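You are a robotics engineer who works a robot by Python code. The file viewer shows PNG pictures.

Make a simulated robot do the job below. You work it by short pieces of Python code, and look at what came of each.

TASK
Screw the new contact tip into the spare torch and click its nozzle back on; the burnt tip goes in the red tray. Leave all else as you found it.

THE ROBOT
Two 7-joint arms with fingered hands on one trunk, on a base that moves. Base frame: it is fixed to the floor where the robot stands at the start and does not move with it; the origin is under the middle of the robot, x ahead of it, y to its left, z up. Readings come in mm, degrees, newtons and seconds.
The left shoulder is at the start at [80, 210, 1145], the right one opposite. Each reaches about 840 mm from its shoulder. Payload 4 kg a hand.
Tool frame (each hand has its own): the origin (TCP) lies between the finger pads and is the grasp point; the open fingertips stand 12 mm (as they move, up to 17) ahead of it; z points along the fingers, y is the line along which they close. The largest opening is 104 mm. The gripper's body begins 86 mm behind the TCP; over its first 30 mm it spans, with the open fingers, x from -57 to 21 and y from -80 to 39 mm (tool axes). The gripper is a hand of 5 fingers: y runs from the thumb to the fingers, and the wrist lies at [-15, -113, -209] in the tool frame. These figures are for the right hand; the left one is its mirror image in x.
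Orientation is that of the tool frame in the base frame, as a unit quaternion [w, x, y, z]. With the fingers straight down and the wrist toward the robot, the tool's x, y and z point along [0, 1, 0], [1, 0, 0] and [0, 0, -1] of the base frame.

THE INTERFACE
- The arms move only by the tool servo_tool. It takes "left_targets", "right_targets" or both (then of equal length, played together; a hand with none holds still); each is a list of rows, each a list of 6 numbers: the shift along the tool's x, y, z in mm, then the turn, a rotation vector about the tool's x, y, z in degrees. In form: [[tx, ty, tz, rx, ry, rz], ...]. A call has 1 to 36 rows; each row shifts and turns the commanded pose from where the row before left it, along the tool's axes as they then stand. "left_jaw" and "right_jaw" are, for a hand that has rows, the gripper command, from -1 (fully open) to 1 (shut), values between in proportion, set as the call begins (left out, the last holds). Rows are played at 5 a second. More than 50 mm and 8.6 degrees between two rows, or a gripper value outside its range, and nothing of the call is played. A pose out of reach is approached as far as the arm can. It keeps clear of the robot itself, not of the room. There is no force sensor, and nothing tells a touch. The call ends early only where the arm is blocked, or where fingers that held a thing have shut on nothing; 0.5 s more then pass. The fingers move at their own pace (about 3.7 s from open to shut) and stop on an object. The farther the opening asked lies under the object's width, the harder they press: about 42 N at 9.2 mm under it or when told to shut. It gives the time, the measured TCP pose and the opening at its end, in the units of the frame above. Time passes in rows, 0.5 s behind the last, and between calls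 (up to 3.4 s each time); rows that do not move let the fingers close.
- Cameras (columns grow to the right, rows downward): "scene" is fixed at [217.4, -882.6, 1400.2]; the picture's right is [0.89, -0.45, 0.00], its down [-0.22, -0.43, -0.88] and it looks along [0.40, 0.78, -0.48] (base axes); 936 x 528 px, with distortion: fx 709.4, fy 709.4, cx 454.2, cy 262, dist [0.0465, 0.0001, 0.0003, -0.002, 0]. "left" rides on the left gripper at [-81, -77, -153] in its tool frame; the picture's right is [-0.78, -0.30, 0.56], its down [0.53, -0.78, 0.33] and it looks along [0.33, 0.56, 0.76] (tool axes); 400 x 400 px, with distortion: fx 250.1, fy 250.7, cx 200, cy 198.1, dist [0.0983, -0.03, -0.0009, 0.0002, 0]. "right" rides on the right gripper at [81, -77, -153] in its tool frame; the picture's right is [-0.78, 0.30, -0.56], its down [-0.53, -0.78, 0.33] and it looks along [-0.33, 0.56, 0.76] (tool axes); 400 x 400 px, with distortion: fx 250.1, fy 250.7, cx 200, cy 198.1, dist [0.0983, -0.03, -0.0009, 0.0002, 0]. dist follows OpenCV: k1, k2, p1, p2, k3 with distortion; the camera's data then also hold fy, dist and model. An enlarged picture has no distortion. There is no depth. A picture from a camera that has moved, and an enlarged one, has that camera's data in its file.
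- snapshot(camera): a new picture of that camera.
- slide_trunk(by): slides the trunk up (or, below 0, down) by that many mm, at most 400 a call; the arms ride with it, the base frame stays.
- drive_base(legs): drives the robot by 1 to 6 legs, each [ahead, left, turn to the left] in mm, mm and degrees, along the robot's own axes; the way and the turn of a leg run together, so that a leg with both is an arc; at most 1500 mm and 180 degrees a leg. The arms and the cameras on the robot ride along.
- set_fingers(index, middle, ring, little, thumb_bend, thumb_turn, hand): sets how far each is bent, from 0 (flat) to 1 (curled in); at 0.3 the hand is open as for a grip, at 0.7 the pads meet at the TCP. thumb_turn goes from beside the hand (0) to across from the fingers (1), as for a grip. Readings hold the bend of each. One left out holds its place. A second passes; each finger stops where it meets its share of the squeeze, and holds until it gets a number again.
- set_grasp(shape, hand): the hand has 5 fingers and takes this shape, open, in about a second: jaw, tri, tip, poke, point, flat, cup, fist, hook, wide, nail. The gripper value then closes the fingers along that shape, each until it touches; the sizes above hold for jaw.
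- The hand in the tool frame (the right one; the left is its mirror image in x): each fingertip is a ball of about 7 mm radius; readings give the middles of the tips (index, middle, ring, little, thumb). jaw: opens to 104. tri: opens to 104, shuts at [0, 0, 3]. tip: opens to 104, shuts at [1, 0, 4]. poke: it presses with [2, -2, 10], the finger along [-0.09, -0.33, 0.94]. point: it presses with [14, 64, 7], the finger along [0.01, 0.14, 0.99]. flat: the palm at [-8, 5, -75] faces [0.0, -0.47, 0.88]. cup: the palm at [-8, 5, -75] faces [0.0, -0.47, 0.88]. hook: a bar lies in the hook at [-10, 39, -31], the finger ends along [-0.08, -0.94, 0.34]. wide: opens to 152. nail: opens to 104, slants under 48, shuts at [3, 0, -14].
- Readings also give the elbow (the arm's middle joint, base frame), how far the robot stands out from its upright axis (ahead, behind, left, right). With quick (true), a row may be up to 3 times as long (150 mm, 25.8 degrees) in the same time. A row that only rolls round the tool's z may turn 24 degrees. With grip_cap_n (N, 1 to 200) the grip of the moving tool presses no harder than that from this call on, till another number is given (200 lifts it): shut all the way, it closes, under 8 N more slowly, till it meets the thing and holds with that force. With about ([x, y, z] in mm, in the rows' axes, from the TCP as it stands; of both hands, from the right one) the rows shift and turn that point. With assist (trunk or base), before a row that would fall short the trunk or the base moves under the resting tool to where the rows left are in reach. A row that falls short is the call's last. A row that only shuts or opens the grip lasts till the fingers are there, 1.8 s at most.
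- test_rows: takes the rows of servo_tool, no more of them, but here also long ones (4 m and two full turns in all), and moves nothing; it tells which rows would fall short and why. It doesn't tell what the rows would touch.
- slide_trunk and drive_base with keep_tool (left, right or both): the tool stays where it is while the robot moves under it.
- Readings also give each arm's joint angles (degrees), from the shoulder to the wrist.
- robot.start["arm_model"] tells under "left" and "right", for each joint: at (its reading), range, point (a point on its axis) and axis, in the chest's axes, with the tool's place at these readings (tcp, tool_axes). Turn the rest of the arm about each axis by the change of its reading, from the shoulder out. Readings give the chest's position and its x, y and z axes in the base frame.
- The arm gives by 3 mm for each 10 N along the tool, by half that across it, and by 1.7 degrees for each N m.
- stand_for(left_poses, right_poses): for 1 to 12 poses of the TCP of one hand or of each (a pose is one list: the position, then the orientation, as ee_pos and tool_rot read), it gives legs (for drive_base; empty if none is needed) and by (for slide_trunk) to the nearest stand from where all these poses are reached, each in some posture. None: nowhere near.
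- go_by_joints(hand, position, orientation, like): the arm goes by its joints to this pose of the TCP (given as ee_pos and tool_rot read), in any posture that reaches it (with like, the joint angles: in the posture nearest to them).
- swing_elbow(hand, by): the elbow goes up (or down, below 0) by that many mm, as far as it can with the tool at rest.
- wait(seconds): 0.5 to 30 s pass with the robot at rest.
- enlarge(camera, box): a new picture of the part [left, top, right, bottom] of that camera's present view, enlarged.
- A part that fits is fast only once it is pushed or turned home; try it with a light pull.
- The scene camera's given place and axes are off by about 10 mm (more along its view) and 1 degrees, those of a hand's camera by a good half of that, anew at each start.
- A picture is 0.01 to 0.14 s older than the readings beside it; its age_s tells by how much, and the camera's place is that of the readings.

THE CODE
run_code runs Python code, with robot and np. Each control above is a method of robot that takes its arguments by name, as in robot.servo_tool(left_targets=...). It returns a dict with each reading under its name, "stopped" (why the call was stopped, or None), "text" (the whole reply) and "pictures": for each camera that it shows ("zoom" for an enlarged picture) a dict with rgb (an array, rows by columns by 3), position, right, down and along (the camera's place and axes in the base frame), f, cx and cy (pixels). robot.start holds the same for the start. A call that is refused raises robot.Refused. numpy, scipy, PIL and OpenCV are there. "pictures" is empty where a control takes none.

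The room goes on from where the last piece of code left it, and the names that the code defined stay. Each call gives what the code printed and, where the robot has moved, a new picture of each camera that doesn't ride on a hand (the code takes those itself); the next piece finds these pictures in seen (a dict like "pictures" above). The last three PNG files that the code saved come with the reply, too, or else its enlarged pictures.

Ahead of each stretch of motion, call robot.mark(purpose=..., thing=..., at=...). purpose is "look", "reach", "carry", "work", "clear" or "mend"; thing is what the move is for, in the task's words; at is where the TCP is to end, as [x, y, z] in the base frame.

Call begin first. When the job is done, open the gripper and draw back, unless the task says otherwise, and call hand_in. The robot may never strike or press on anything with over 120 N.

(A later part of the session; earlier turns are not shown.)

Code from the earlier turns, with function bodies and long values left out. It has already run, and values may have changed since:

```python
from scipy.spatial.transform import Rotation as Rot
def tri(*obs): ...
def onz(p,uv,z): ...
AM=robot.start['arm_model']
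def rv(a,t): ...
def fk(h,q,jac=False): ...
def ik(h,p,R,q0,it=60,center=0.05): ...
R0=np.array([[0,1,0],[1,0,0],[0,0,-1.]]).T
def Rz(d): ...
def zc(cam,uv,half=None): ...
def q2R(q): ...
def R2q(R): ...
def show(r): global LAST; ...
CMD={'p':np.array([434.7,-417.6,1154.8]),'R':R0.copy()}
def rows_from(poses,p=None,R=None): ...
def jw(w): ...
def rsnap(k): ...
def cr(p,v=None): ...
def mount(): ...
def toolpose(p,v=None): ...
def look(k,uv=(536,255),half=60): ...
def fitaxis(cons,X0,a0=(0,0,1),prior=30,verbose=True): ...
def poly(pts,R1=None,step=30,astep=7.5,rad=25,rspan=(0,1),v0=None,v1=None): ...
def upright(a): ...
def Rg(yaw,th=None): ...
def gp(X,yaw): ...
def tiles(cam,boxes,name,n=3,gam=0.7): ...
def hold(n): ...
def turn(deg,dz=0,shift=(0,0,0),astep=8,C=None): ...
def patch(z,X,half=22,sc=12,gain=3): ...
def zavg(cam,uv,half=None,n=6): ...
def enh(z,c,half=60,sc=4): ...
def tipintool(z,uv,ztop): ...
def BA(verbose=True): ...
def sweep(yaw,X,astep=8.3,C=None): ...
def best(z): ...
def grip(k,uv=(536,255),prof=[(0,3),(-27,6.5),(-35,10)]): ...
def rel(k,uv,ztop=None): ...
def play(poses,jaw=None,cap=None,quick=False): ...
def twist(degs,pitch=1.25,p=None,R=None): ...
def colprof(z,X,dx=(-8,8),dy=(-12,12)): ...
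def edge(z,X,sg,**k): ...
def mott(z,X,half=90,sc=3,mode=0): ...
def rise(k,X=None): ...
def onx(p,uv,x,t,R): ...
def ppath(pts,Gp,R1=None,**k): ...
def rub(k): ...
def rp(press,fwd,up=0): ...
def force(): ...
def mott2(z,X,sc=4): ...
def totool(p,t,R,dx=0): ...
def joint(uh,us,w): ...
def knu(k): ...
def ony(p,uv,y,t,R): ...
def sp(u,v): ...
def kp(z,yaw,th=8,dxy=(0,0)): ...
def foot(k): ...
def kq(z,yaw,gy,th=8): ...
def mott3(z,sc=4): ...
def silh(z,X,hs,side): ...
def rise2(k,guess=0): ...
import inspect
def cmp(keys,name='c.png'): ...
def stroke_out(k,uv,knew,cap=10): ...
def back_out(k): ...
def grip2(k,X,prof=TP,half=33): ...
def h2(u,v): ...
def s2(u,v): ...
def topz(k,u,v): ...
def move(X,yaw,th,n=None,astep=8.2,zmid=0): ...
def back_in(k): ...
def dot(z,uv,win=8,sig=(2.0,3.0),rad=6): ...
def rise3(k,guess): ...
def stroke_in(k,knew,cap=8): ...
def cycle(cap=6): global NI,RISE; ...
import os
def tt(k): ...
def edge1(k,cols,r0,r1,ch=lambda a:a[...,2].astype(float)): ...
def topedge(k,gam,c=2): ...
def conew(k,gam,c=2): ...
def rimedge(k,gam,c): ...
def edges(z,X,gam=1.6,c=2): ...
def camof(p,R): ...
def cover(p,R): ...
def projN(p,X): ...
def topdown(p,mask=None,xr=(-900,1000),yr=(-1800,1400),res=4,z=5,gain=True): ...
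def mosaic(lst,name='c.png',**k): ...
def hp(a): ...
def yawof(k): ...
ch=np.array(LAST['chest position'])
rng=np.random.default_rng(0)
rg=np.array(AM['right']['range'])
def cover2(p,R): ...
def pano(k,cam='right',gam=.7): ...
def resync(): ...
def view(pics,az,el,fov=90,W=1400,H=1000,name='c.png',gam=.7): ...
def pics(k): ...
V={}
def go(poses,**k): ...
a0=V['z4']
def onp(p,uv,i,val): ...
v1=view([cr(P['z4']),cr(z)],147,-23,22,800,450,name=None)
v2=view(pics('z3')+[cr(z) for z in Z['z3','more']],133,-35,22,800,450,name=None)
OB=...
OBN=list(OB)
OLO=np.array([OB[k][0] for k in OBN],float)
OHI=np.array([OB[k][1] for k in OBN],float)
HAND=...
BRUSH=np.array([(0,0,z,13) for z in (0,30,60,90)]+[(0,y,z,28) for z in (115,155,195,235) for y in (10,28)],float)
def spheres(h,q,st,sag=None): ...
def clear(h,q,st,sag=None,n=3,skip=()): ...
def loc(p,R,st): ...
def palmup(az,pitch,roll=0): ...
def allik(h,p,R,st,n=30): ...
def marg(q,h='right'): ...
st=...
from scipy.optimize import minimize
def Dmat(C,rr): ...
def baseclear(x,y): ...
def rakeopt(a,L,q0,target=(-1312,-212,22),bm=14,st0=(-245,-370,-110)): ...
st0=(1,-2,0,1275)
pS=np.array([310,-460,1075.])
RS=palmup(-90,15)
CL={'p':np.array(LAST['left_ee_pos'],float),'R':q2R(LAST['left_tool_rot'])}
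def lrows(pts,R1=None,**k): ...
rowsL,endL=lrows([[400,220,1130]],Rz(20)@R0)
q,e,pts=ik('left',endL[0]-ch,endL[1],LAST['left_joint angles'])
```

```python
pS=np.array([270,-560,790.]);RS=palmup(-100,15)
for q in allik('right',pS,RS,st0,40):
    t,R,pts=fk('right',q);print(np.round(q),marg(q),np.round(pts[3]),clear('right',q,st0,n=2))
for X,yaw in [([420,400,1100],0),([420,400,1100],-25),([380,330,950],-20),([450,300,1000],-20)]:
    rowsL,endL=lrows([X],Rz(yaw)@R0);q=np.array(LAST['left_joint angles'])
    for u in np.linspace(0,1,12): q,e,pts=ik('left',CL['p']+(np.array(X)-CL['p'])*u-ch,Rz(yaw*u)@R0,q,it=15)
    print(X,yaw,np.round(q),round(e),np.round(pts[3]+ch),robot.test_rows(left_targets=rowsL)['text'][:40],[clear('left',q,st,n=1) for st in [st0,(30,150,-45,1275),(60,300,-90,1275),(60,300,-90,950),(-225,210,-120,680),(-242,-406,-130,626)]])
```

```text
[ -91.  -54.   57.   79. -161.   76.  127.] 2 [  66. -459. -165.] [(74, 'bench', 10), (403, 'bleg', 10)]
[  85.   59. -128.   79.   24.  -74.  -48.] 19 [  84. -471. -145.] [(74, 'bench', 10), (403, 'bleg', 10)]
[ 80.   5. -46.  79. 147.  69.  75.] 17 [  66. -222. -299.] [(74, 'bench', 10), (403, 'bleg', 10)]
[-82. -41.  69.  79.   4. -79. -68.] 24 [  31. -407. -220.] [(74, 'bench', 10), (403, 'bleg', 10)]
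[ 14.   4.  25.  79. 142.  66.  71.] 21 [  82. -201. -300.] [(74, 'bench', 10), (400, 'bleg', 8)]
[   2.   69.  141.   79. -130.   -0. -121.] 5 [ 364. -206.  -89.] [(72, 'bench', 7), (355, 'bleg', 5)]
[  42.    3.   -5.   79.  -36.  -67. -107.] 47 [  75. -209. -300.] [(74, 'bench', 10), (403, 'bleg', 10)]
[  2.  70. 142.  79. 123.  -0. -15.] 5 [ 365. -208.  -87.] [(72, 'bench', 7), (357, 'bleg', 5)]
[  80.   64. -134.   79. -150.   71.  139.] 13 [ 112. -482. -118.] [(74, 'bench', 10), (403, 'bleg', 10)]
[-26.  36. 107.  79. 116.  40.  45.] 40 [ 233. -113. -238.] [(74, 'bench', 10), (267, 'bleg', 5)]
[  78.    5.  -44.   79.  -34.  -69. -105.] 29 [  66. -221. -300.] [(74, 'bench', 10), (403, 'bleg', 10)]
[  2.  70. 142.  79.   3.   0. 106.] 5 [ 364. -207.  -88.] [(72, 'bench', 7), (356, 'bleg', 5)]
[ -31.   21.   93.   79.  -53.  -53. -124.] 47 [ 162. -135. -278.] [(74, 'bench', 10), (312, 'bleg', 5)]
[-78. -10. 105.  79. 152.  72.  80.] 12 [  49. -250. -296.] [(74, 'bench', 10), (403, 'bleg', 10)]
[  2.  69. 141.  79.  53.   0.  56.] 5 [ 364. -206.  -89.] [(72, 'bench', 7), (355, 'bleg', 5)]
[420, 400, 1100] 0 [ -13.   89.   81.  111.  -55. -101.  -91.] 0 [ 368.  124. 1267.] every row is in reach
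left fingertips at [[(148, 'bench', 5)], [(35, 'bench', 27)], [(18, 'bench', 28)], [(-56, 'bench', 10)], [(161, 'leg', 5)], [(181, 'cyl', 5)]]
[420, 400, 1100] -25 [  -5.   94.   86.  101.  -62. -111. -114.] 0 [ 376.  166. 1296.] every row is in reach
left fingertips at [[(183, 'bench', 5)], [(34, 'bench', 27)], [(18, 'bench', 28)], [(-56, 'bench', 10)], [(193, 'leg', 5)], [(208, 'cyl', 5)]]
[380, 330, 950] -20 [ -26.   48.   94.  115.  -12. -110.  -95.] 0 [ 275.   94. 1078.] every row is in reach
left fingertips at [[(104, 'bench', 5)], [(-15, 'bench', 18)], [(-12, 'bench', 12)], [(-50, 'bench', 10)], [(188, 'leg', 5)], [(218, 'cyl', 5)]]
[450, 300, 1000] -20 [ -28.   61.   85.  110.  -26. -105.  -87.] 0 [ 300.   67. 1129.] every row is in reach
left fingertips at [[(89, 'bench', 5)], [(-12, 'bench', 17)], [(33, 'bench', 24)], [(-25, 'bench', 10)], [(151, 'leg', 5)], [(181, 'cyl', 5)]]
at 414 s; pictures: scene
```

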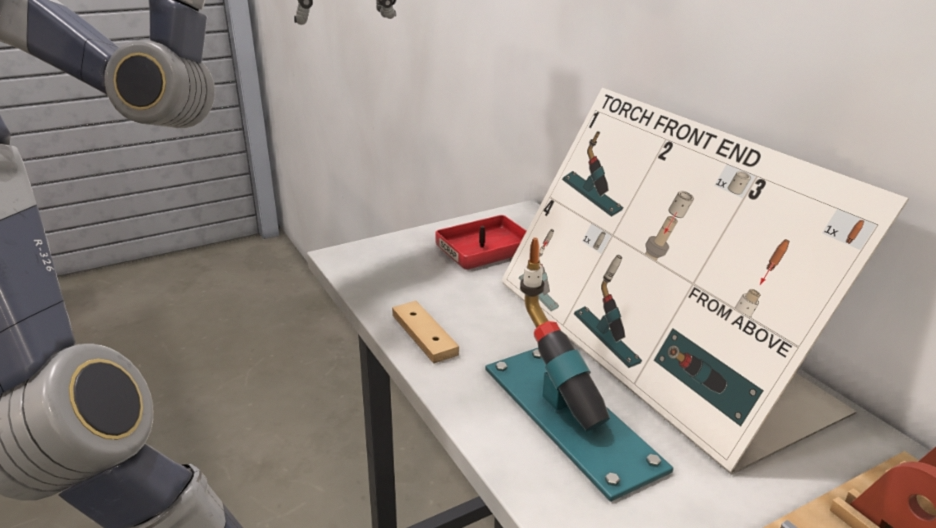

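```python
pS=np.array([190,-560,790.]);RS=palmup(-105,15)
q,e,pts=ik('right',*loc(pS,RS,st0),[-20,25,80,79,125,52,55],center=.01);print(np.round(q),e,np.round(pts[3]))
qS=q
qa=np.array(LAST['right_joint angles'])
for u in np.linspace(0,1,7):
    qq=qa+(qS-qa)*u;print(np.round(fk('right',qq)[0]+ch),clear('right',qq,st0,n=1))
rowsL,endL=lrows([[440,200,1230]],Rz(-10)@R0);print(robot.test_rows(left_targets=rowsL)['text'][:60])
robot.mark(purpose='mend',thing='nozzle',at=pS.tolist())
r=robot.servo_tool(left_targets=rowsL);CL['p'],CL['R']=endL;print(r['stopped'],r['left_ee_pos'],r['left_elbow'],r['left_joint angles'])
try:
    r=robot.go_by_joints(hand='right',position=pS.tolist(),orientation=[float(v) for v in R2q(RS)],like=[float(v) for v in qS]);show(r);CMD['p'],CMD['R']=pS,RS;print(r['stands out'])
except robot.Refused as ex: print('refused',ex)
```

```text
[-51.  17. 117.  86. 135.  53.  53.] 4.3095745421721547e-13 [ 124. -124. -284.]
[  32. -523.  756.] [(132, 'bench', 10)]
[ 278. -299.  635.] [(-9, 'bench', 10)]
[ 546. -117.  746.] [(-56, 'bench', 10)]
[ 706. -157.  933.] [(-56, 'bench', 10)]
[ 685. -370.  976.] [(-56, 'bench', 10)]
[ 479. -544.  875.] [(-22, 'bench', 14)]
[ 191. -560.  790.] [(139, 'bench', 10)]
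every row is in reach
left fingertips at the last pose, as n
None [439.2, 200.5, 1229.3] [287.2, -13.1, 1276.8] [-43.9, 92.6, 50.7, 112.6, -68.9, -114.7, -64.3]
refused it found no way there; nothing moved
at 417 s; pictures: scene
```

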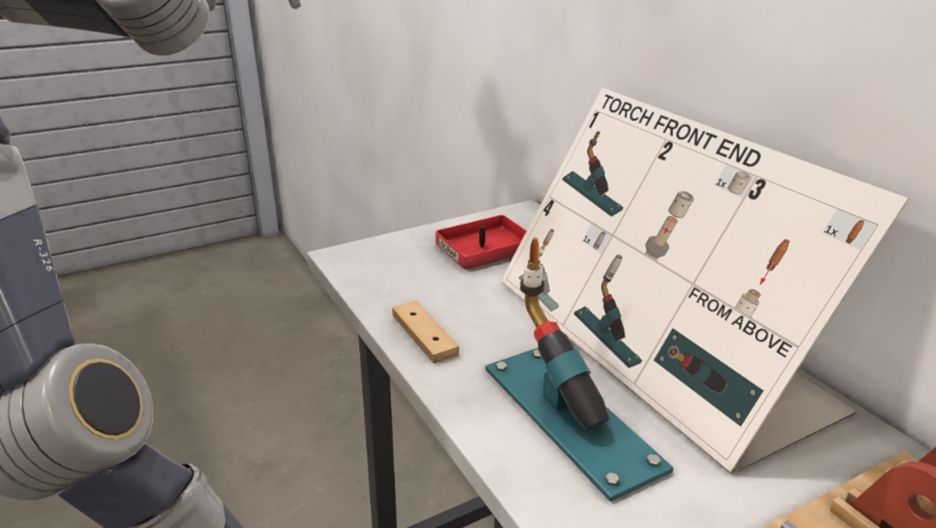

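```python
for a,L in [(5,260),(15,260),(25,260),(15,280)]:
    rakeopt(a,L,[55,37,0,13,-150,-10,-20],st0=(-242,-406,-130));rakeopt(a,L,[55,37,25,13,-50,10,-160],st0=(-242,-406,-130))
```

```text
5 260 clear 24 viol -0.0 [  96.   39.  -49.   10. -156.  -11.    3.] [-242. -406. -108.  626.] tcp [-1055.  -246.    88.] az 177 pitch -3 roll 0.17 [(23, 'leg', 5), (23, 'post', 10), (23, 'rail1', 10), (24, 'floor', 17)]
5 260 clear 24 viol -0.0 [  56.   37.   28.   12.  -47.   10. -158.] [-236. -405. -127.  626.] tcp [-1055.  -253.    85.] az 174 pitch -3 roll 0.0 [(24, 'floor', 17), (24, 'post', 10), (24, 'rail1', 10), (34, 'leg', 5)]
15 260 clear 26 viol -0.0 [  99.   39.  -51.   10. -156.  -17.    4.] [-242. -406. -107.  626.] tcp [-1061.  -252.   107.] az 179 pitch -8 roll 0.17 [(25, 'leg', 5), (25, 'post', 10), (25, 'rail1', 10), (36, 'floor', 17)]
15 260 clear 30 viol -0.0 [  61.   35.   30.   11.  -46.   19. -163.] [-242. -406. -125.  626.] tcp [-1059.  -251.    99.] az 175 pitch -10 roll -0.0 [(30, 'floor', 18), (30, 'post', 10), (30, 'rail1', 10), (41, 'leg', 5)]
25 260 clear 25 viol -0.0 [  98.   39.  -50.   10. -156.  -22.    3.] [-242. -406. -107.  626.] tcp [-1069.  -255.   127.] az 180 pitch -13 roll 0.17 [(25, 'leg', 5), (25, 'post', 10), (25, 'rail1', 10), (52, 'floor', 17)]
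25 260 clear 30 viol -0.0 [  66.   36.   31.   10.  -46.   25. -164.] [-242. -406. -122.  626.] tcp [-1065.  -250.   120.] az 174 pitch -16 roll -0.01 [(30, 'post', 10), (30, 'rail1', 10), (44, 'floor', 18), (46, 'leg', 5)]
15 280 clear 33 viol -0.0 [  99.   35.  -42.   14. -156.  -17.   -5.] [-239. -416. -108.  626.] tcp [-1042.  -241.   104.] az 175 pitch -9 roll 0.17 [(32, 'floor', 17), (32, 'leg', 5), (32, 'post', 11), (32, 'rail1', 10)]
15 280 clear 33 viol -0.0 [  70.   30.   33.   21.  -53.   16. -164.] [-242. -406. -115.  626.] tcp [-1042.  -241.   104.] az 175 pitch -9 roll 0.17 [(32, 'floor', 17), (32, 'post', 11), (32, 'rail1', 10), (67, 'shelf', 33)]
at 417 s; pictures: none, as the robot has not moved
```

```python
pS=np.array([200,-540,760.]);RS=palmup(-105,15)
r=go(poly([pS],RS,step=25));print(r['stands out'])
def ST():
    a=np.array(LAST['chest axes'][0]);c=LAST['chest position'];return (c[0],c[1],np.degrees(np.arctan2(a[1],a[0])),c[2])
def both(st,sag=None): return clear('right',LAST['right_joint angles'],st,sag,n=2),clear('left',LAST['left_joint angles'],st,n=1),int(baseclear(st[0],st[1]).min())
for u in np.linspace(0,1,7): print(both((60*u,300*u,-90*u,1275)))
```

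```text
t 420.1 stopped None pos [199.3, -538.4, 758.8] yaw 75.4 z [-0.253, -0.931, -0.263] w 41.1
 tips [[9.1, 27.2, 3.8], [-9.0, 26.8, 3.9], [-25.0, -7.5, -55.0], [-36.5, -7.6, -61.0], [0.0, -28.0, 2.8]] bend [0.55, 0.55, 0.95, 0.96, 0.53, 1.0]
 q [95.6, 54.8, -136.2, 82.3, 16.6, -74.4, -40.8] elbow [37.8, -464.8, 1113.4] chest [0.9, -1.7, 1274.6]
[518.0, 270.0, 300.0, 560.0]
([(132, 'bench', 10), (403, 'bleg', 10)], [(185, 'bench', 27)], 205)
([(227, 'bench', 10), (324, 'top', 5)], [(155, 'bench', 27)], 195)
([(206, 'top', 5), (302, 'leg', 5)], [(150, 'bench', 28)], 185)
([(114, 'top', 5), (206, 'leg', 5)], [(150, 'bench', 28)], 181)
([(43, 'top', 5), (150, 'leg', 5)], [(150, 'bench', 28)], 182)
([(-1, 'top', 5), (106, 'leg', 29)], [(166, 'bench', 28)], 189)
([(-17, 'top', 5), (90, 'apron', 30)], [(224, 'bench', 1)], 202)
at 420 s; pictures: scene
```

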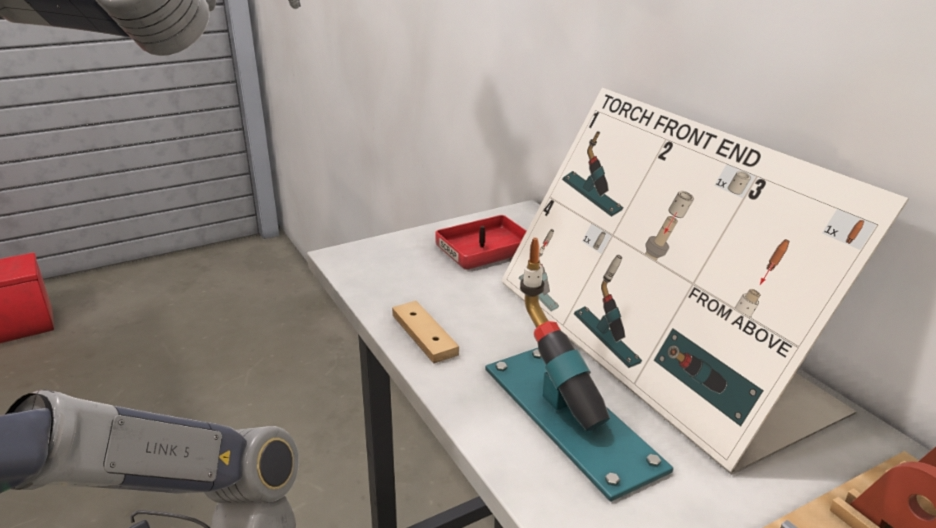

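```python
def leg_to(x,y,h,st=None):
    st=st or ST();th=np.radians(h-st[2]);D=(Rz(-st[2]-(h-st[2])/2)@[x-st[0],y-st[1],0])[:2]/np.sinc(th/2/np.pi);return [float(D[0]),float(D[1]),float(h-st[2])]
def along(leg,u,st=None):
    st=st or ST();th=np.radians(leg[2]*u);D=Rz(st[2]+leg[2]*u/2)@[leg[0]*u,leg[1]*u,0]*np.sinc(th/2/np.pi);return (st[0]+D[0],st[1]+D[1],st[2]+leg[2]*u,st[3])
lg=leg_to(120,300,-100);print(lg)
for u in np.linspace(0,1,7): print(np.round(along(lg,u)),both(along(lg,u)))
robot.mark(purpose='mend',thing='hand brush, to rake out the nozzle',at=[-886,125,367])
exp=along(lg,1/3)
r=robot.drive_base(legs=[[v/3 for v in lg]]);show(r);print(r['robot x, y, heading'],np.round(exp))
if not r['stopped'] and np.hypot(ST()[0]-exp[0],ST()[1]-exp[1])<15:
    r=robot.drive_base(legs=[leg_to(120,300,-100)]);show(r);print(r['robot x, y, heading'],r['text'][-300:])
p=rsnap('y0')
```

```text
[-176.54514966575132, 324.37231832284147, -99.79946559055037]
[   1.   -2.   -0. 1275.] ([(132, 'bench', 10), (406, 'bleg', 10)], [(183, 'bench', 27)], 204)
[ -20.   56.  -17. 1275.] ([(271, 'bench', 10), (279, 'top', 5)], [(152, 'bench', 27)], 223)
[ -24.  117.  -33. 1275.] ([(137, 'top', 5), (231, 'leg', 5)], [(150, 'bench', 28)], 230)
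[ -10.  177.  -50. 1275.] ([(44, 'top', 5), (140, 'leg', 5)], [(150, 'bench', 28)], 225)
[  21.  230.  -67. 1275.] ([(-3, 'top', 5), (118, 'leg', 29)], [(158, 'bench', 28)], 209)
[  65.  272.  -83. 1275.] ([(-4, 'top', 5), (117, 'apron', 30)], [(189, 'bench', 28)], 184)
[ 120.  300. -100. 1275.] ([(42, 'top', 5), (118, 'apron', 30)], [(186, 'bench', 1)], 150)
t 422.5 stopped None pos [-158.2, -438.2, 759.5] yaw 42.2 z [-0.727, -0.636, -0.258] w 41.1
 tips [[9.1, 27.2, 3.8], [-9.0, 26.8, 3.9], [-25.0, -7.5, -55.0], [-36.5, -7.6, -61.0], [0.0, -28.0, 2.8]] bend [0.55, 0.55, 0.95, 0.96, 0.53, 1.0]
 q [95.6, 54.8, -136.2, 82.3, 16.7, -74.4, -40.9] elbow [-248.9, -286.3, 1112.4] chest [-23.1, 116.7, 1274.4]
[-25.2, 118.8, -34.1] [ -24.  117.  -33. 1275.]
t 425.9 stopped None pos [-438.5, 194.1, 759.3] yaw -23.1 z [-0.878, 0.4, -0.262] w 41.1
 tips [[9.1, 27.2, 3.8], [-9.0, 26.8, 3.9], [-25.0, -7.5, -55.0], [-36.5, -7.6, -61.0], [0.0, -28.0, 2.8]] bend [0.55, 0.55, 0.95, 0.96, 0.53, 1.0]
 q [95.6, 54.8, -136.1, 82.1, 16.7, -74.4, -40.9] elbow [-337.5, 338.4, 1113.2] chest [122.3, 301.6, 1274.3]
[125.4, 303.3, -99.5] ]
right_elbow: [-337.5, 338.4, 1113.2]
trunk travel left (down, up): [-649.0, 191.0]
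robot x, y, heading: [125.4, 303.3, -99.5]
stands out: [518.0, 270.0, 299.0, 560.0]
chest position: [122.3, 301.6, 1274.3]
chest axes: [[-0.1633, -0.9866, -0.002], [0.9866, -0.1633, 0.0018], [-0.0022, -0.0017, 1.0]]
cam in tool [  80.77  -76.1  -150.88] vs cmd [ 669.7    46.93 -610.96]
at 426 s; pictures: scene, right.png
```

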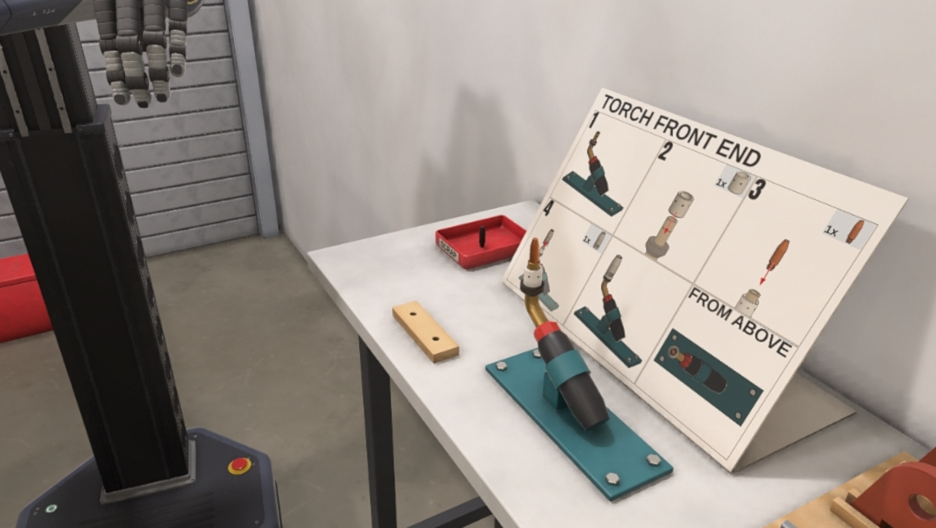

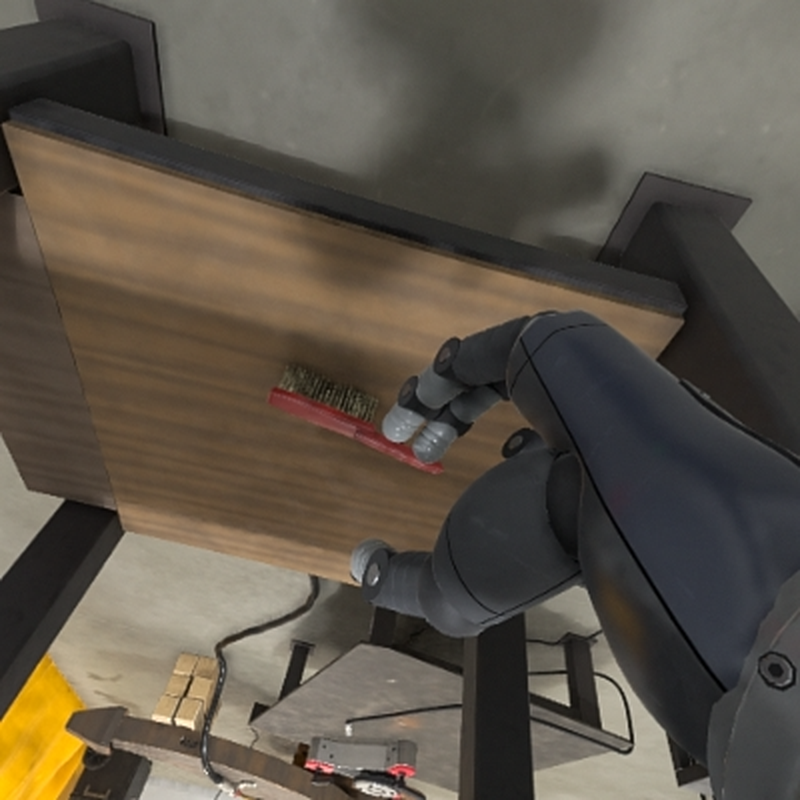

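```python
def resync(p=None):
    R=q2R(LAST['right_tool_rot']);t=np.array(LAST['right_ee_pos'],float)
    p=robot.snapshot(camera='right')['pictures']['right'];t2,R2=toolpose(p)
    CMD['p']=(t+t2)/2;CMD['R']=Rot.from_matrix(np.array([R,R2])).mean().as_matrix()
resync();pano('y0');os.remove('y0.png')
zs=[zc('right',uv,33) for uv in [(160,200),(200,215)]]
v3=V['br0']=view(pics('y0')+[cr(z) for z in zs],177,-44,30,1400,600)
V['y0']=view(pics('y0'),180,-42,100,1400,1100,name='d.png')
```

```text
at 426 s; pictures: c.png, d.png
```

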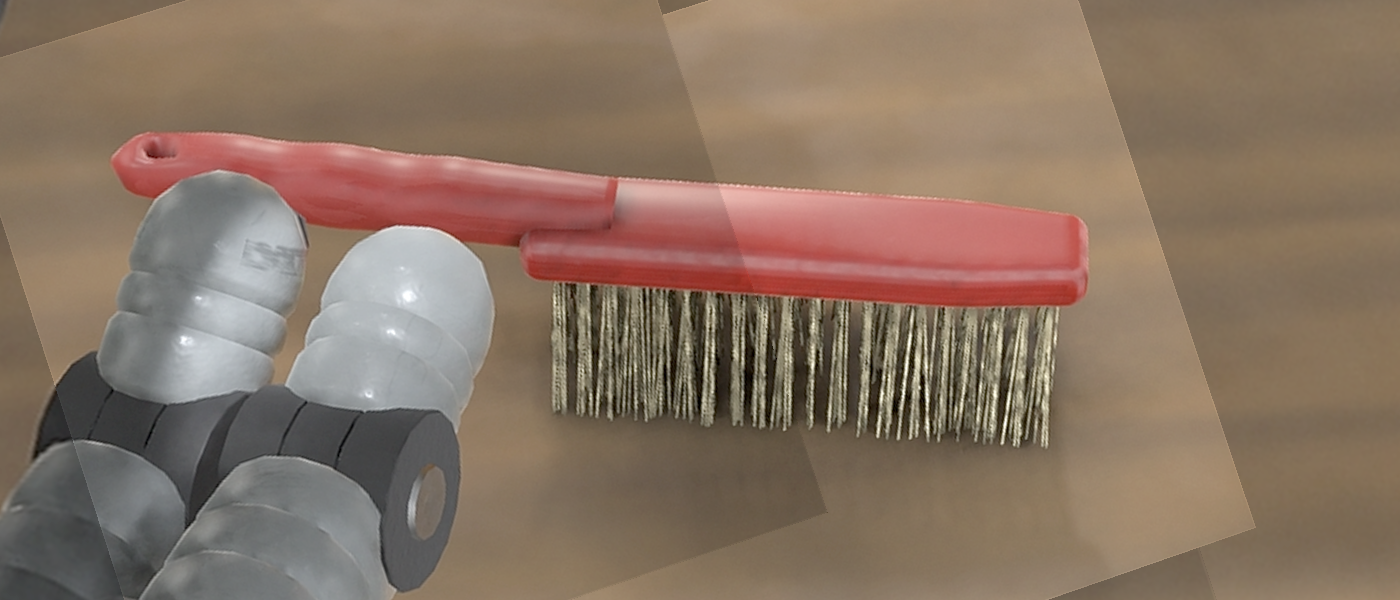

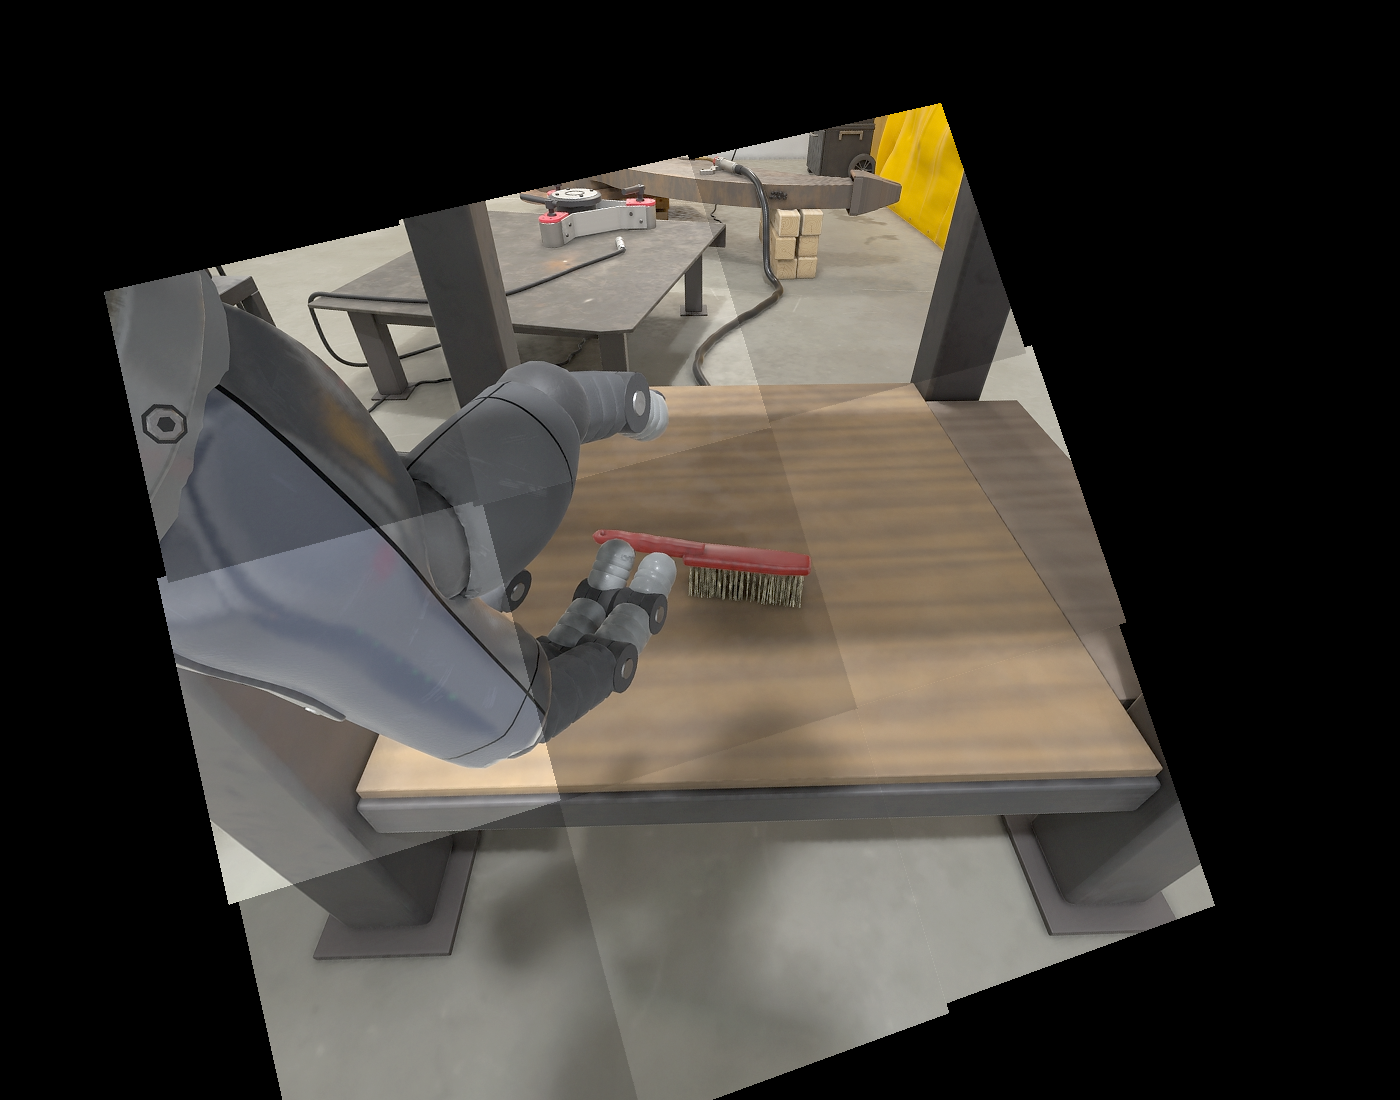

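```python
print('end',tri((v3,(112,160)),(v1,(220,207))),'hole',tri((v3,(158,149)),(v1,(238,199))),'corner',tri((v3,(527,274)),(v1,(411,215)),(v2,(317,256))),'junction',tri((v3,(614,200)),(v1,(438,180)),(v2,(333,222))))
for zz in (365,372): print(zz,'tip',onz(v3,(1088,245),zz),'head far edge',onz(v3,(800,189),zz),'near',onz(v3,(800,262),zz),'end',onz(v3,(112,160),zz),'handle edges',onz(v3,(330,144),zz),onz(v3,(325,226),zz))
y0=V['y0']
for n,uv,zz in [('foot',(314,960),0),('foot',(451,957),0),('foot L',(1051,935),0),('leg',(432,922),10),('shelf',(357,791),310),('shelf',(1162,767),310),('shelf',(913,384),310),('plat corner',(628,331),300),('plat R',(308,305),300),('plat foot',(372,399),0),('hose',(697,365),15),('hose',(780,292),15)]: print(n,np.round(onz(y0,uv,zz)))
print(tri((y0,(357,791)),(a0,(945,790))))
print('bristle foot',onz(v3,(557,413),312),onz(v3,(1046,446),312))
```

```text
end (array([-863.21,   75.74,  382.53]), [1.15, 1.15]) hole (array([-864.78,   89.23,  384.52]), [0.94, 0.94]) corner (array([-830.5 ,  195.38,  362.28]), [1.28, 0.24, 1.16]) junction (array([-839.26,  221.54,  378.83]), [1.04, 0.92, 0.52])
365 tip [-829.49  357.87  365.  ] head far edge [-858.21  276.52  365.  ] near [-826.68  274.    365.  ] end [-882.08   71.47  365.  ] handle edges [-886.05  136.41  365.  ] [-849.25  136.77  365.  ]
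372 tip [-822.02  355.95  372.  ] head far edge [-850.35  275.7   372.  ] near [-819.25  273.21  372.  ] end [-873.89   73.45  372.  ] handle edges [-877.81  137.5   372.  ] [-841.51  137.85  372.  ]
foot [-485. -270.    0.]
foot [-488.  -98.    0.]
foot L [-512.  671.    0.]
leg [-524. -131.   10.]
shelf [-555. -125.  310.]
shelf [-580.  691.  310.]
shelf [-1436.   666.   310.]
plat corner [-1747.    36.   300.]
plat R [-1929.  -860.   300.]
plat foot [-1964.  -810.     0.]
hose [-2175.   206.    15.]
hose [-2896.   560.    15.]
(array([-547.48, -116.48,  321.13]), [1.84, 1.84])
bristle foot [-820.93  202.06  312.  ] [-799.92  346.15  312.  ]
at 426 s; pictures: none, as the robot has not moved
```

```python
OB['shelf']=([-1436,-128,232],[-545,700,316]);OB['leg']=([-632,-236,0],[-523,-128,1030]);OB['foot']=([-660,-270,0],[-485,-95,10])
OB['brush']=([-850,192,314],[-800,360,385]);OB['handle']=([-878,72,365],[-832,200,390])
OBN=list(OB);OLO=np.array([OB[k][0] for k in OBN],float);OHI=np.array([OB[k][1] for k in OBN],float)
st=ST();cl=[both((*st[:3],z)) for z in (1200,1100,1000,914)];print(cl,clear('left',LAST['left_joint angles'],(*st[:3],790)))
if min(min(c[0][0][0],c[1][0][0]) for c in cl)>25:
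    r=robot.slide_trunk(by=-360);show(r)
    if not r['stopped']: r=robot.slide_trunk(by=-125,keep_tool='right');show(r)
    resync();p=rsnap('y1')
    lg=leg_to(-228,70,-106)
    for u in np.linspace(0,1,9): print(np.round(along(lg,u)),both(along(lg,u)))
```

```text
[([(44, 'top', 5), (162, 'apron', 5)], [(133, 'bench', 1)], 149), ([(70, 'top', 5), (144, 'apron', 5)], [(91, 'bench', 1)], 149), ([(144, 'top', 5), (146, 'apron', 5)], [(88, 'bench', 1)], 149), ([(113, 'shelf', 28), (171, 'apron', 5)], [(82, 'bench', 10)], 149)] [(82, 'bench', 10), (116, 'bleg', 1), (498, 'top', 5)]
t 430.8 stopped None pos [-437.5, 194.5, 400.1] yaw -23.1 z [-0.879, 0.399, -0.26] w 41.1
 tips [[9.1, 27.2, 3.8], [-9.0, 26.8, 3.9], [-25.0, -7.5, -55.0], [-36.5, -7.6, -61.0], [0.0, -28.0, 2.8]] bend [0.55, 0.55, 0.95, 0.96, 0.53, 1.0]
 q [95.5, 55.0, -136.1, 82.4, 16.9, -74.5, -40.9] elbow [-335.9, 339.7, 752.1] chest [123.6, 302.7, 914.0]
t 433.3 stopped None pos [-437.7, 194.3, 399.9] yaw -23.1 z [-0.879, 0.399, -0.26] w 41.1
 tips [[9.1, 27.2, 3.8], [-9.0, 26.8, 3.9], [-25.0, -7.5, -55.0], [-36.5, -7.6, -61.0], [0.0, -28.0, 2.8]] bend [0.55, 0.55, 0.95, 0.96, 0.53, 1.0]
 q [100.5, 68.9, -128.6, 105.3, 25.7, -87.3, -45.9] elbow [-357.9, 371.6, 695.0] chest [124.4, 303.1, 790.1]
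cam in tool [  82.26  -76.26 -151.72] vs cmd [  81.88  -76.4  -152.41]
[124. 303. -99. 790.] ([(115, 'shelf', 28), (189, 'apron', 5)], [(80, 'bench', 10)], 148)
[  82.  272. -100.  790.] ([(80, 'shelf', 28), (159, 'apron', 5)], [(113, 'bench', 1)], 169)
[  39.  241. -101.  790.] ([(53, 'shelf', 26), (133, 'apron', 5)], [(144, 'bench', 1)], 196)
[  -5.  211. -102.  790.] ([(39, 'shelf', 20), (113, 'apron', 5)], [(185, 'bench', 1)], 228)
[ -48.  181. -103.  790.] ([(38, 'shelf', 19), (94, 'leg', 10)], [(229, 'bench', 1)], 226)
[ -93.  153. -104.  790.] ([(38, 'shelf', 19), (61, 'leg', 10)], [(275, 'bench', 1)], 182)
[-137.  124. -104.  790.] ([(38, 'shelf', 19), (39, 'leg', 10)], [(240, 'leg', 5)], 137)
[-183.   97. -105.  790.] ([(18, 'leg', 10), (38, 'shelf', 19)], [(191, 'leg', 5)], 88)
[-228.   70. -106.  790.] ([(3, 'leg', 10), (30, 'apron', 0)], [(141, 'leg', 5)], 35)
at 433 s; pictures: scene, right.png
```

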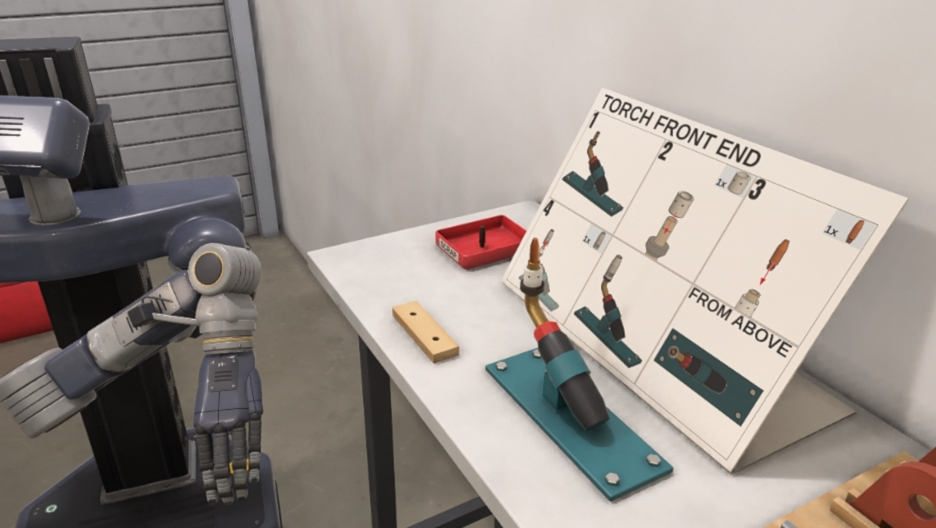

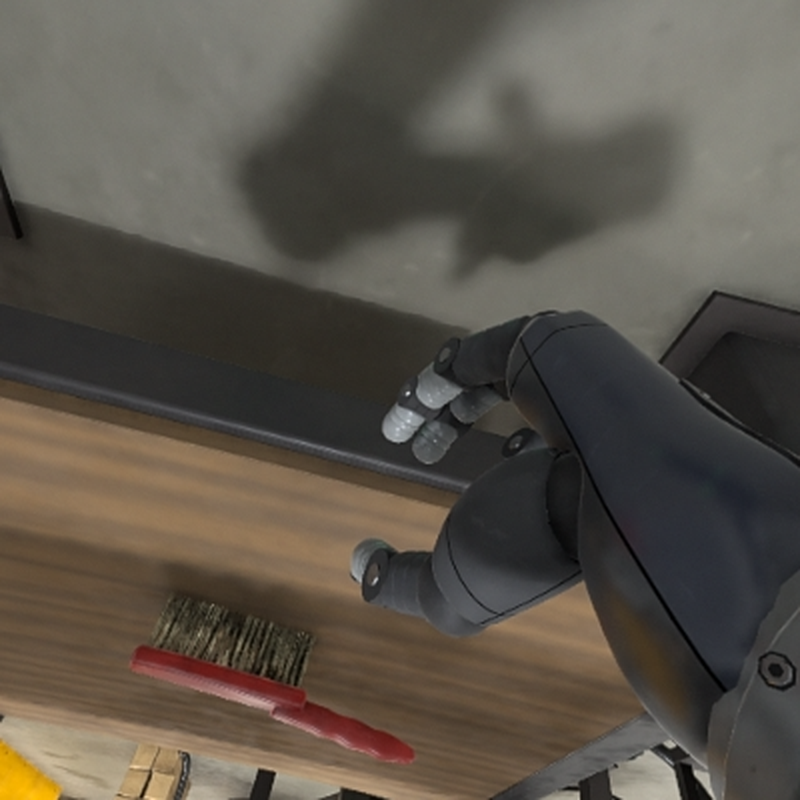

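```python
pano('y1');os.remove('y1.png')
zs=[zc('right',uv,33) for uv in [(95,325),(135,345),(180,365)]]
v4=V['br1']=view(pics('y1')+[cr(z) for z in zs],179,-15.5,32,1400,500)
Rp=palmup(81,10)
def sim(poses,q,st,sag=None,h='right',skip=(),every=2):
    worst=999
    for i,(p,R) in enumerate(poses):
        q,e,pts=ik(h,*loc(p,R,st),q,it=14,center=.02);c=clear(h,q,st,sag,skip=skip);worst=min(worst,c[0][0])
        if i%every==0 or i==len(poses)-1:print(np.round(p),np.round(q),round(e),c)
    return q,worst
st=(-228,110,-108,790);q=np.array(LAST['right_joint angles']);t,R,_=fk('right',q);c0=dict(CMD)
CMD['p']=Rz(st[2])@t+[st[0],st[1],st[3]];CMD['R']=Rz(st[2])@R;print(CMD['p'],both(st))
sim(poly([[-830,40,392],[-871,45,379]],Rp,step=20),q,st);CMD.update(c0)
```

```text
[-798.74   86.95  401.27] ([(21, 'handle', 28), (30, 'apron', 0)], [(132, 'leg', 5)], 47)
[-802.   82.  400.] [  97.   68. -126.  102.   29.  -90.  -44.] 0 [(17, 'handle', 28), (30, 'apron', 0), (36, 'shelf', 20)]
[-814.   65.  397.] [  88.   64. -116.   89.   36.  -97.  -40.] 0 [(10, 'handle', 28), (30, 'apron', 0), (32, 'shelf', 20)]
[-827.   49.  393.] [  79.   62. -107.   73.   42. -100.  -37.] 0 [(16, 'handle', 27), (27, 'shelf', 20), (30, 'apron', 0)]
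[-846.   43.  387.] [  70.   62. -100.   54.   47. -101.  -35.] 0 [(20, 'handle', 27), (20, 'shelf', 20), (30, 'apron', 0)]
[-865.   44.  381.] [ 60.  63. -93.  29.  52. -99. -37.] 0 [(13, 'shelf', 20), (16, 'handle', 29), (30, 'apron', 0)]
[-871.   45.  379.] [ 56.  63. -91.  19.  54. -97. -39.] 0 [(11, 'shelf', 19), (14, 'handle', 29), (30, 'apron', 0)]
at 433 s; pictures: c.png
```

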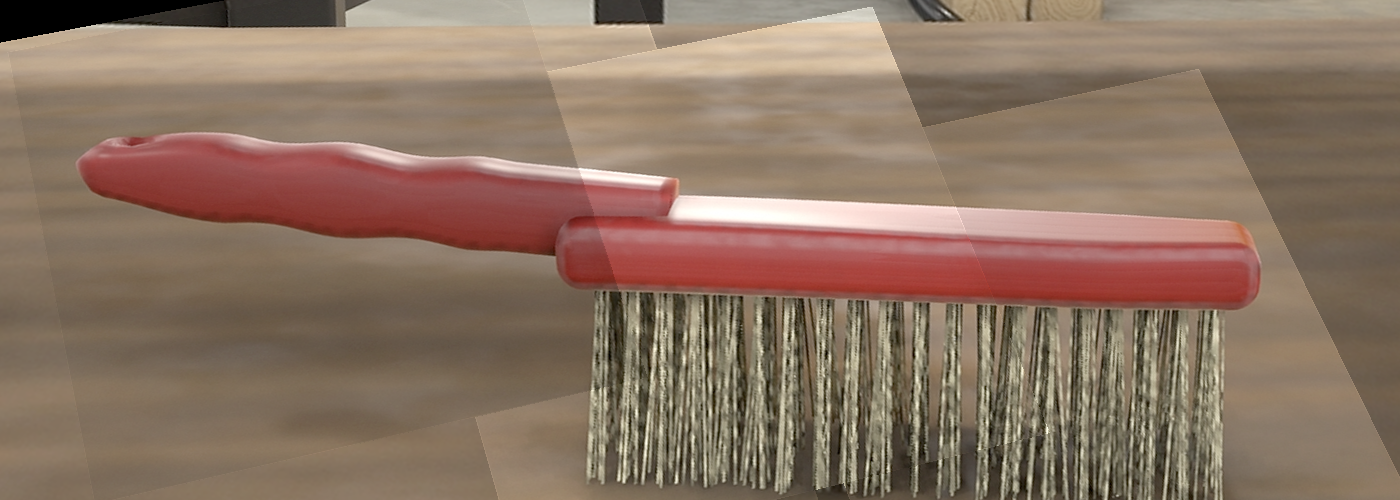

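```python
print('end',tri((v3,(112,160)),(v1,(220,207)),(v4,(77,168))),tri((v3,(112,160)),(v4,(77,168))),'tip',tri((v3,(1088,250)),(v4,(1258,262))),'corner',tri((v3,(527,274)),(v4,(565,283))))
def drive(x,y,h,sag=None,minc=20,minb=10,**k):
    lg=leg_to(x,y,h);cl=[both(along(lg,u),sag) for u in np.linspace(0,1,15)]
    w=min(cl,key=lambda c:min(c[0][0][0],c[1][0][0]));b=min(c[2] for c in cl);print('leg',np.round(lg),'worst',w,'base',b)
    if min(w[0][0][0],w[1][0][0])<minc or b<minb: print('NOT DRIVEN');return None
    r=robot.drive_base(legs=[lg],**k);show(r);resync();print(' stand',np.round(ST(),1),r['robot x, y, heading']);return r
r=drive(-150,122,-105)
if r and not r['stopped']:
    ps=poly([[-785,35,388]],palmup(88,12),step=20);q,w=sim(ps,LAST['right_joint angles'],ST(),every=3)
    if w>15: go(ps,jaw=jw(44));rsnap('y2');print(both(ST()))
```

```text
end (array([-864.42,   75.72,  380.73]), [0.49, 2.19, 1.76]) (array([-866.16,   75.06,  378.56]), [0.25, 0.25]) tip (array([-828.61,  358.4 ,  363.72]), [0.54, 0.54]) corner (array([-833.16,  195.56,  358.04]), [0.29, 0.29])
leg [ 235. -230.   -6.] worst ([(38, 'shelf', 20), (111, 'apron', 5)], [(191, 'bench', 1)], 233) base 125
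t 435.8 stopped None pos [-720.0, 70.2, 399.3] yaw -29.1 z [-0.832, 0.49, -0.26] w 41.1
 tips [[9.1, 27.2, 3.8], [-9.0, 26.8, 3.9], [-25.0, -7.5, -55.0], [-36.5, -7.6, -61.0], [0.0, -28.0, 2.8]] bend [0.55, 0.55, 0.95, 0.96, 0.53, 1.0]
 q [100.5, 68.9, -128.7, 105.2, 25.6, -87.3, -45.9] elbow [-620.8, 238.5, 693.2] chest [-150.7, 118.1, 791.4]
 stand [-150.7  118.1 -105.5  791.4] [-147.8, 119.3, -105.8]
[-726.   68.  399.] [  98.   67. -125.  101.   29.  -89.  -45.] 0 [(25, 'leg', 10), (35, 'shelf', 20), (81, 'apron', 3)]
[-749.   55.  394.] [  86.   64. -112.   81.   40.  -97.  -40.] 0 [(-11, 'leg', 10), (29, 'shelf', 20), (71, 'handle', 28)]
[-772.   42.  390.] [  74.   63. -100.   55.   48. -100.  -36.] 0 [(24, 'shelf', 20), (43, 'leg', 33), (52, 'handle', 28)]
[-785.   35.  388.] [ 65.  63. -95.  36.  52. -99. -35.] 0 [(22, 'shelf', 19), (45, 'handle', 28), (58, 'leg', 33)]
at 436 s; pictures: scene
```

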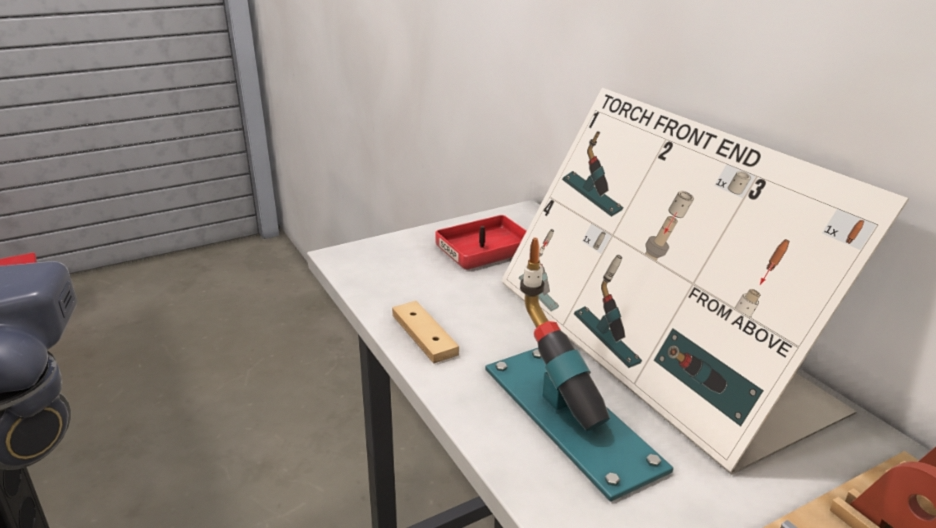

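```python
WR=np.array([-15.1,-113.5,-209.2]);R1=palmup(88,12);W1=np.array([-785,35,388])+R1@WR;W0=CMD['p']+CMD['R']@WR;print(W0,W1)
ps=ppath([[-690,-60,560],W1],WR,R1,step=25,rad=50,rspan=(0,.9));q,w=sim(ps,LAST['right_joint angles'],ST(),every=2)
if w>15: go(ps,jaw=jw(44));rsnap('y2');print(both(ST()))
```

```text
[-580.38  -30.59  563.31] [-806.41 -145.39  542.51]
[-726.   75.  400.] [ 100.   69. -128.  103.   28.  -87.  -45.] 0 [(36, 'shelf', 20), (38, 'leg', 10), (78, 'apron', 3)]
[-742.   88.  400.] [  98.   69. -123.   96.   34.  -89.  -44.] 0 [(29, 'leg', 10), (36, 'shelf', 20), (76, 'handle', 28)]
[-757.   98.  400.] [  95.   68. -118.   87.   40.  -93.  -41.] 0 [(25, 'leg', 10), (35, 'shelf', 20), (60, 'handle', 22)]
[-764.   94.  398.] [  89.   66. -112.   75.   45.  -96.  -38.] 0 [(33, 'shelf', 20), (39, 'leg', 10), (43, 'handle', 22)]
[-765.   75.  395.] [  81.   65. -106.   62.   50.  -99.  -34.] 0 [(29, 'shelf', 20), (44, 'handle', 22), (59, 'leg', 35)]
[-764.   50.  391.] [  72.   64. -100.   47.   55. -101.  -30.] 0 [(25, 'shelf', 19), (47, 'leg', 33), (54, 'handle', 28)]
[-785.   35.  388.] [ 65.  64. -98.  36.  56. -99. -35.] 0 [(22, 'shelf', 19), (45, 'handle', 28), (58, 'leg', 33)]
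t 438.8 stopped None pos [-784.0, 34.5, 388.9] yaw -91.9 z [0.039, 0.977, -0.208] w 44.1
 tips [[9.2, 28.7, 4.4], [-9.7, 29.0, 4.0], [-25.0, -7.5, -55.0], [-36.5, -7.6, -61.0], [-0.1, -30.6, 3.3]] bend [0.53, 0.53, 0.95, 0.96, 0.52, 1.0]
 q [66.4, 62.8, -92.2, 38.1, 49.8, -100.8, -35.4] elbow [-639.6, 80.0, 656.5] chest [-150.9, 117.6, 791.4]
cam in tool [  81.03  -77.74 -151.09] vs cmd [  81.27  -78.59 -152.11]
([(26, 'shelf', 19), (46, 'handle', 28)], [(221, 'leg', 5)], 124)
at 439 s; pictures: scene, right.png
```

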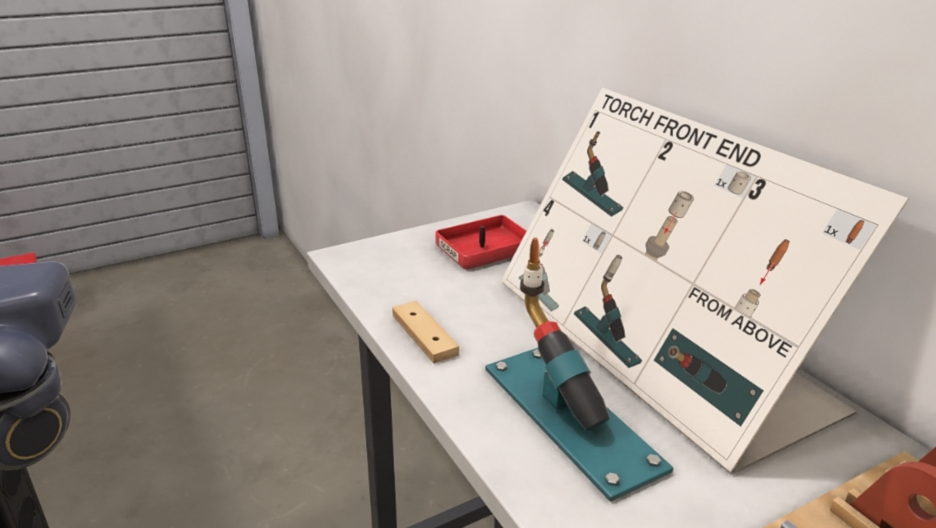

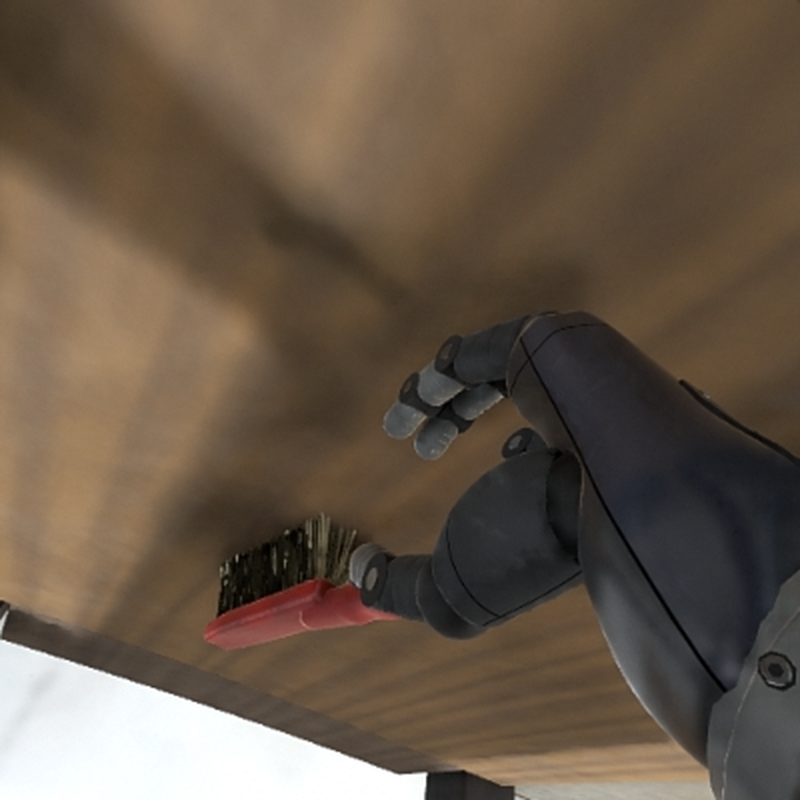

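```python
st=ST();r=drive(-233,st[1],st[2],minc=15)
if r:
    rsnap('y3');pano('y3');os.remove('y3.png')
    zs=[zc('right',uv,33) for uv in [(180,255),(130,265)]]
    v5=V['br3']=view(pics('y3')+[cr(z) for z in zs],97,-24,36,1000,1000)
```

```text
leg [ 22. -79.   0.] worst ([(25, 'apron', 0), (26, 'shelf', 19)], [(138, 'leg', 5)], 42) base 42
t 440.2 stopped None pos [-864.6, 34.8, 388.8] yaw -91.8 z [0.036, 0.977, -0.208] w 44.1
 tips [[9.2, 28.7, 4.4], [-9.7, 29.0, 4.0], [-25.0, -7.5, -55.0], [-36.5, -7.6, -61.0], [-0.1, -30.6, 3.3]] bend [0.53, 0.53, 0.95, 0.96, 0.52, 1.0]
 q [66.5, 62.8, -92.3, 38.3, 49.7, -100.8, -35.4] elbow [-719.7, 81.8, 655.9] chest [-231.0, 119.3, 790.4]
 stand [-231.   119.3 -105.6  790.4] [-230.4, 120.7, -105.5]
cam in tool [  80.92  -77.23 -151.2 ] vs cmd [  81.21  -76.89 -152.15]
at 440 s; pictures: scene, right.png, c.png
```

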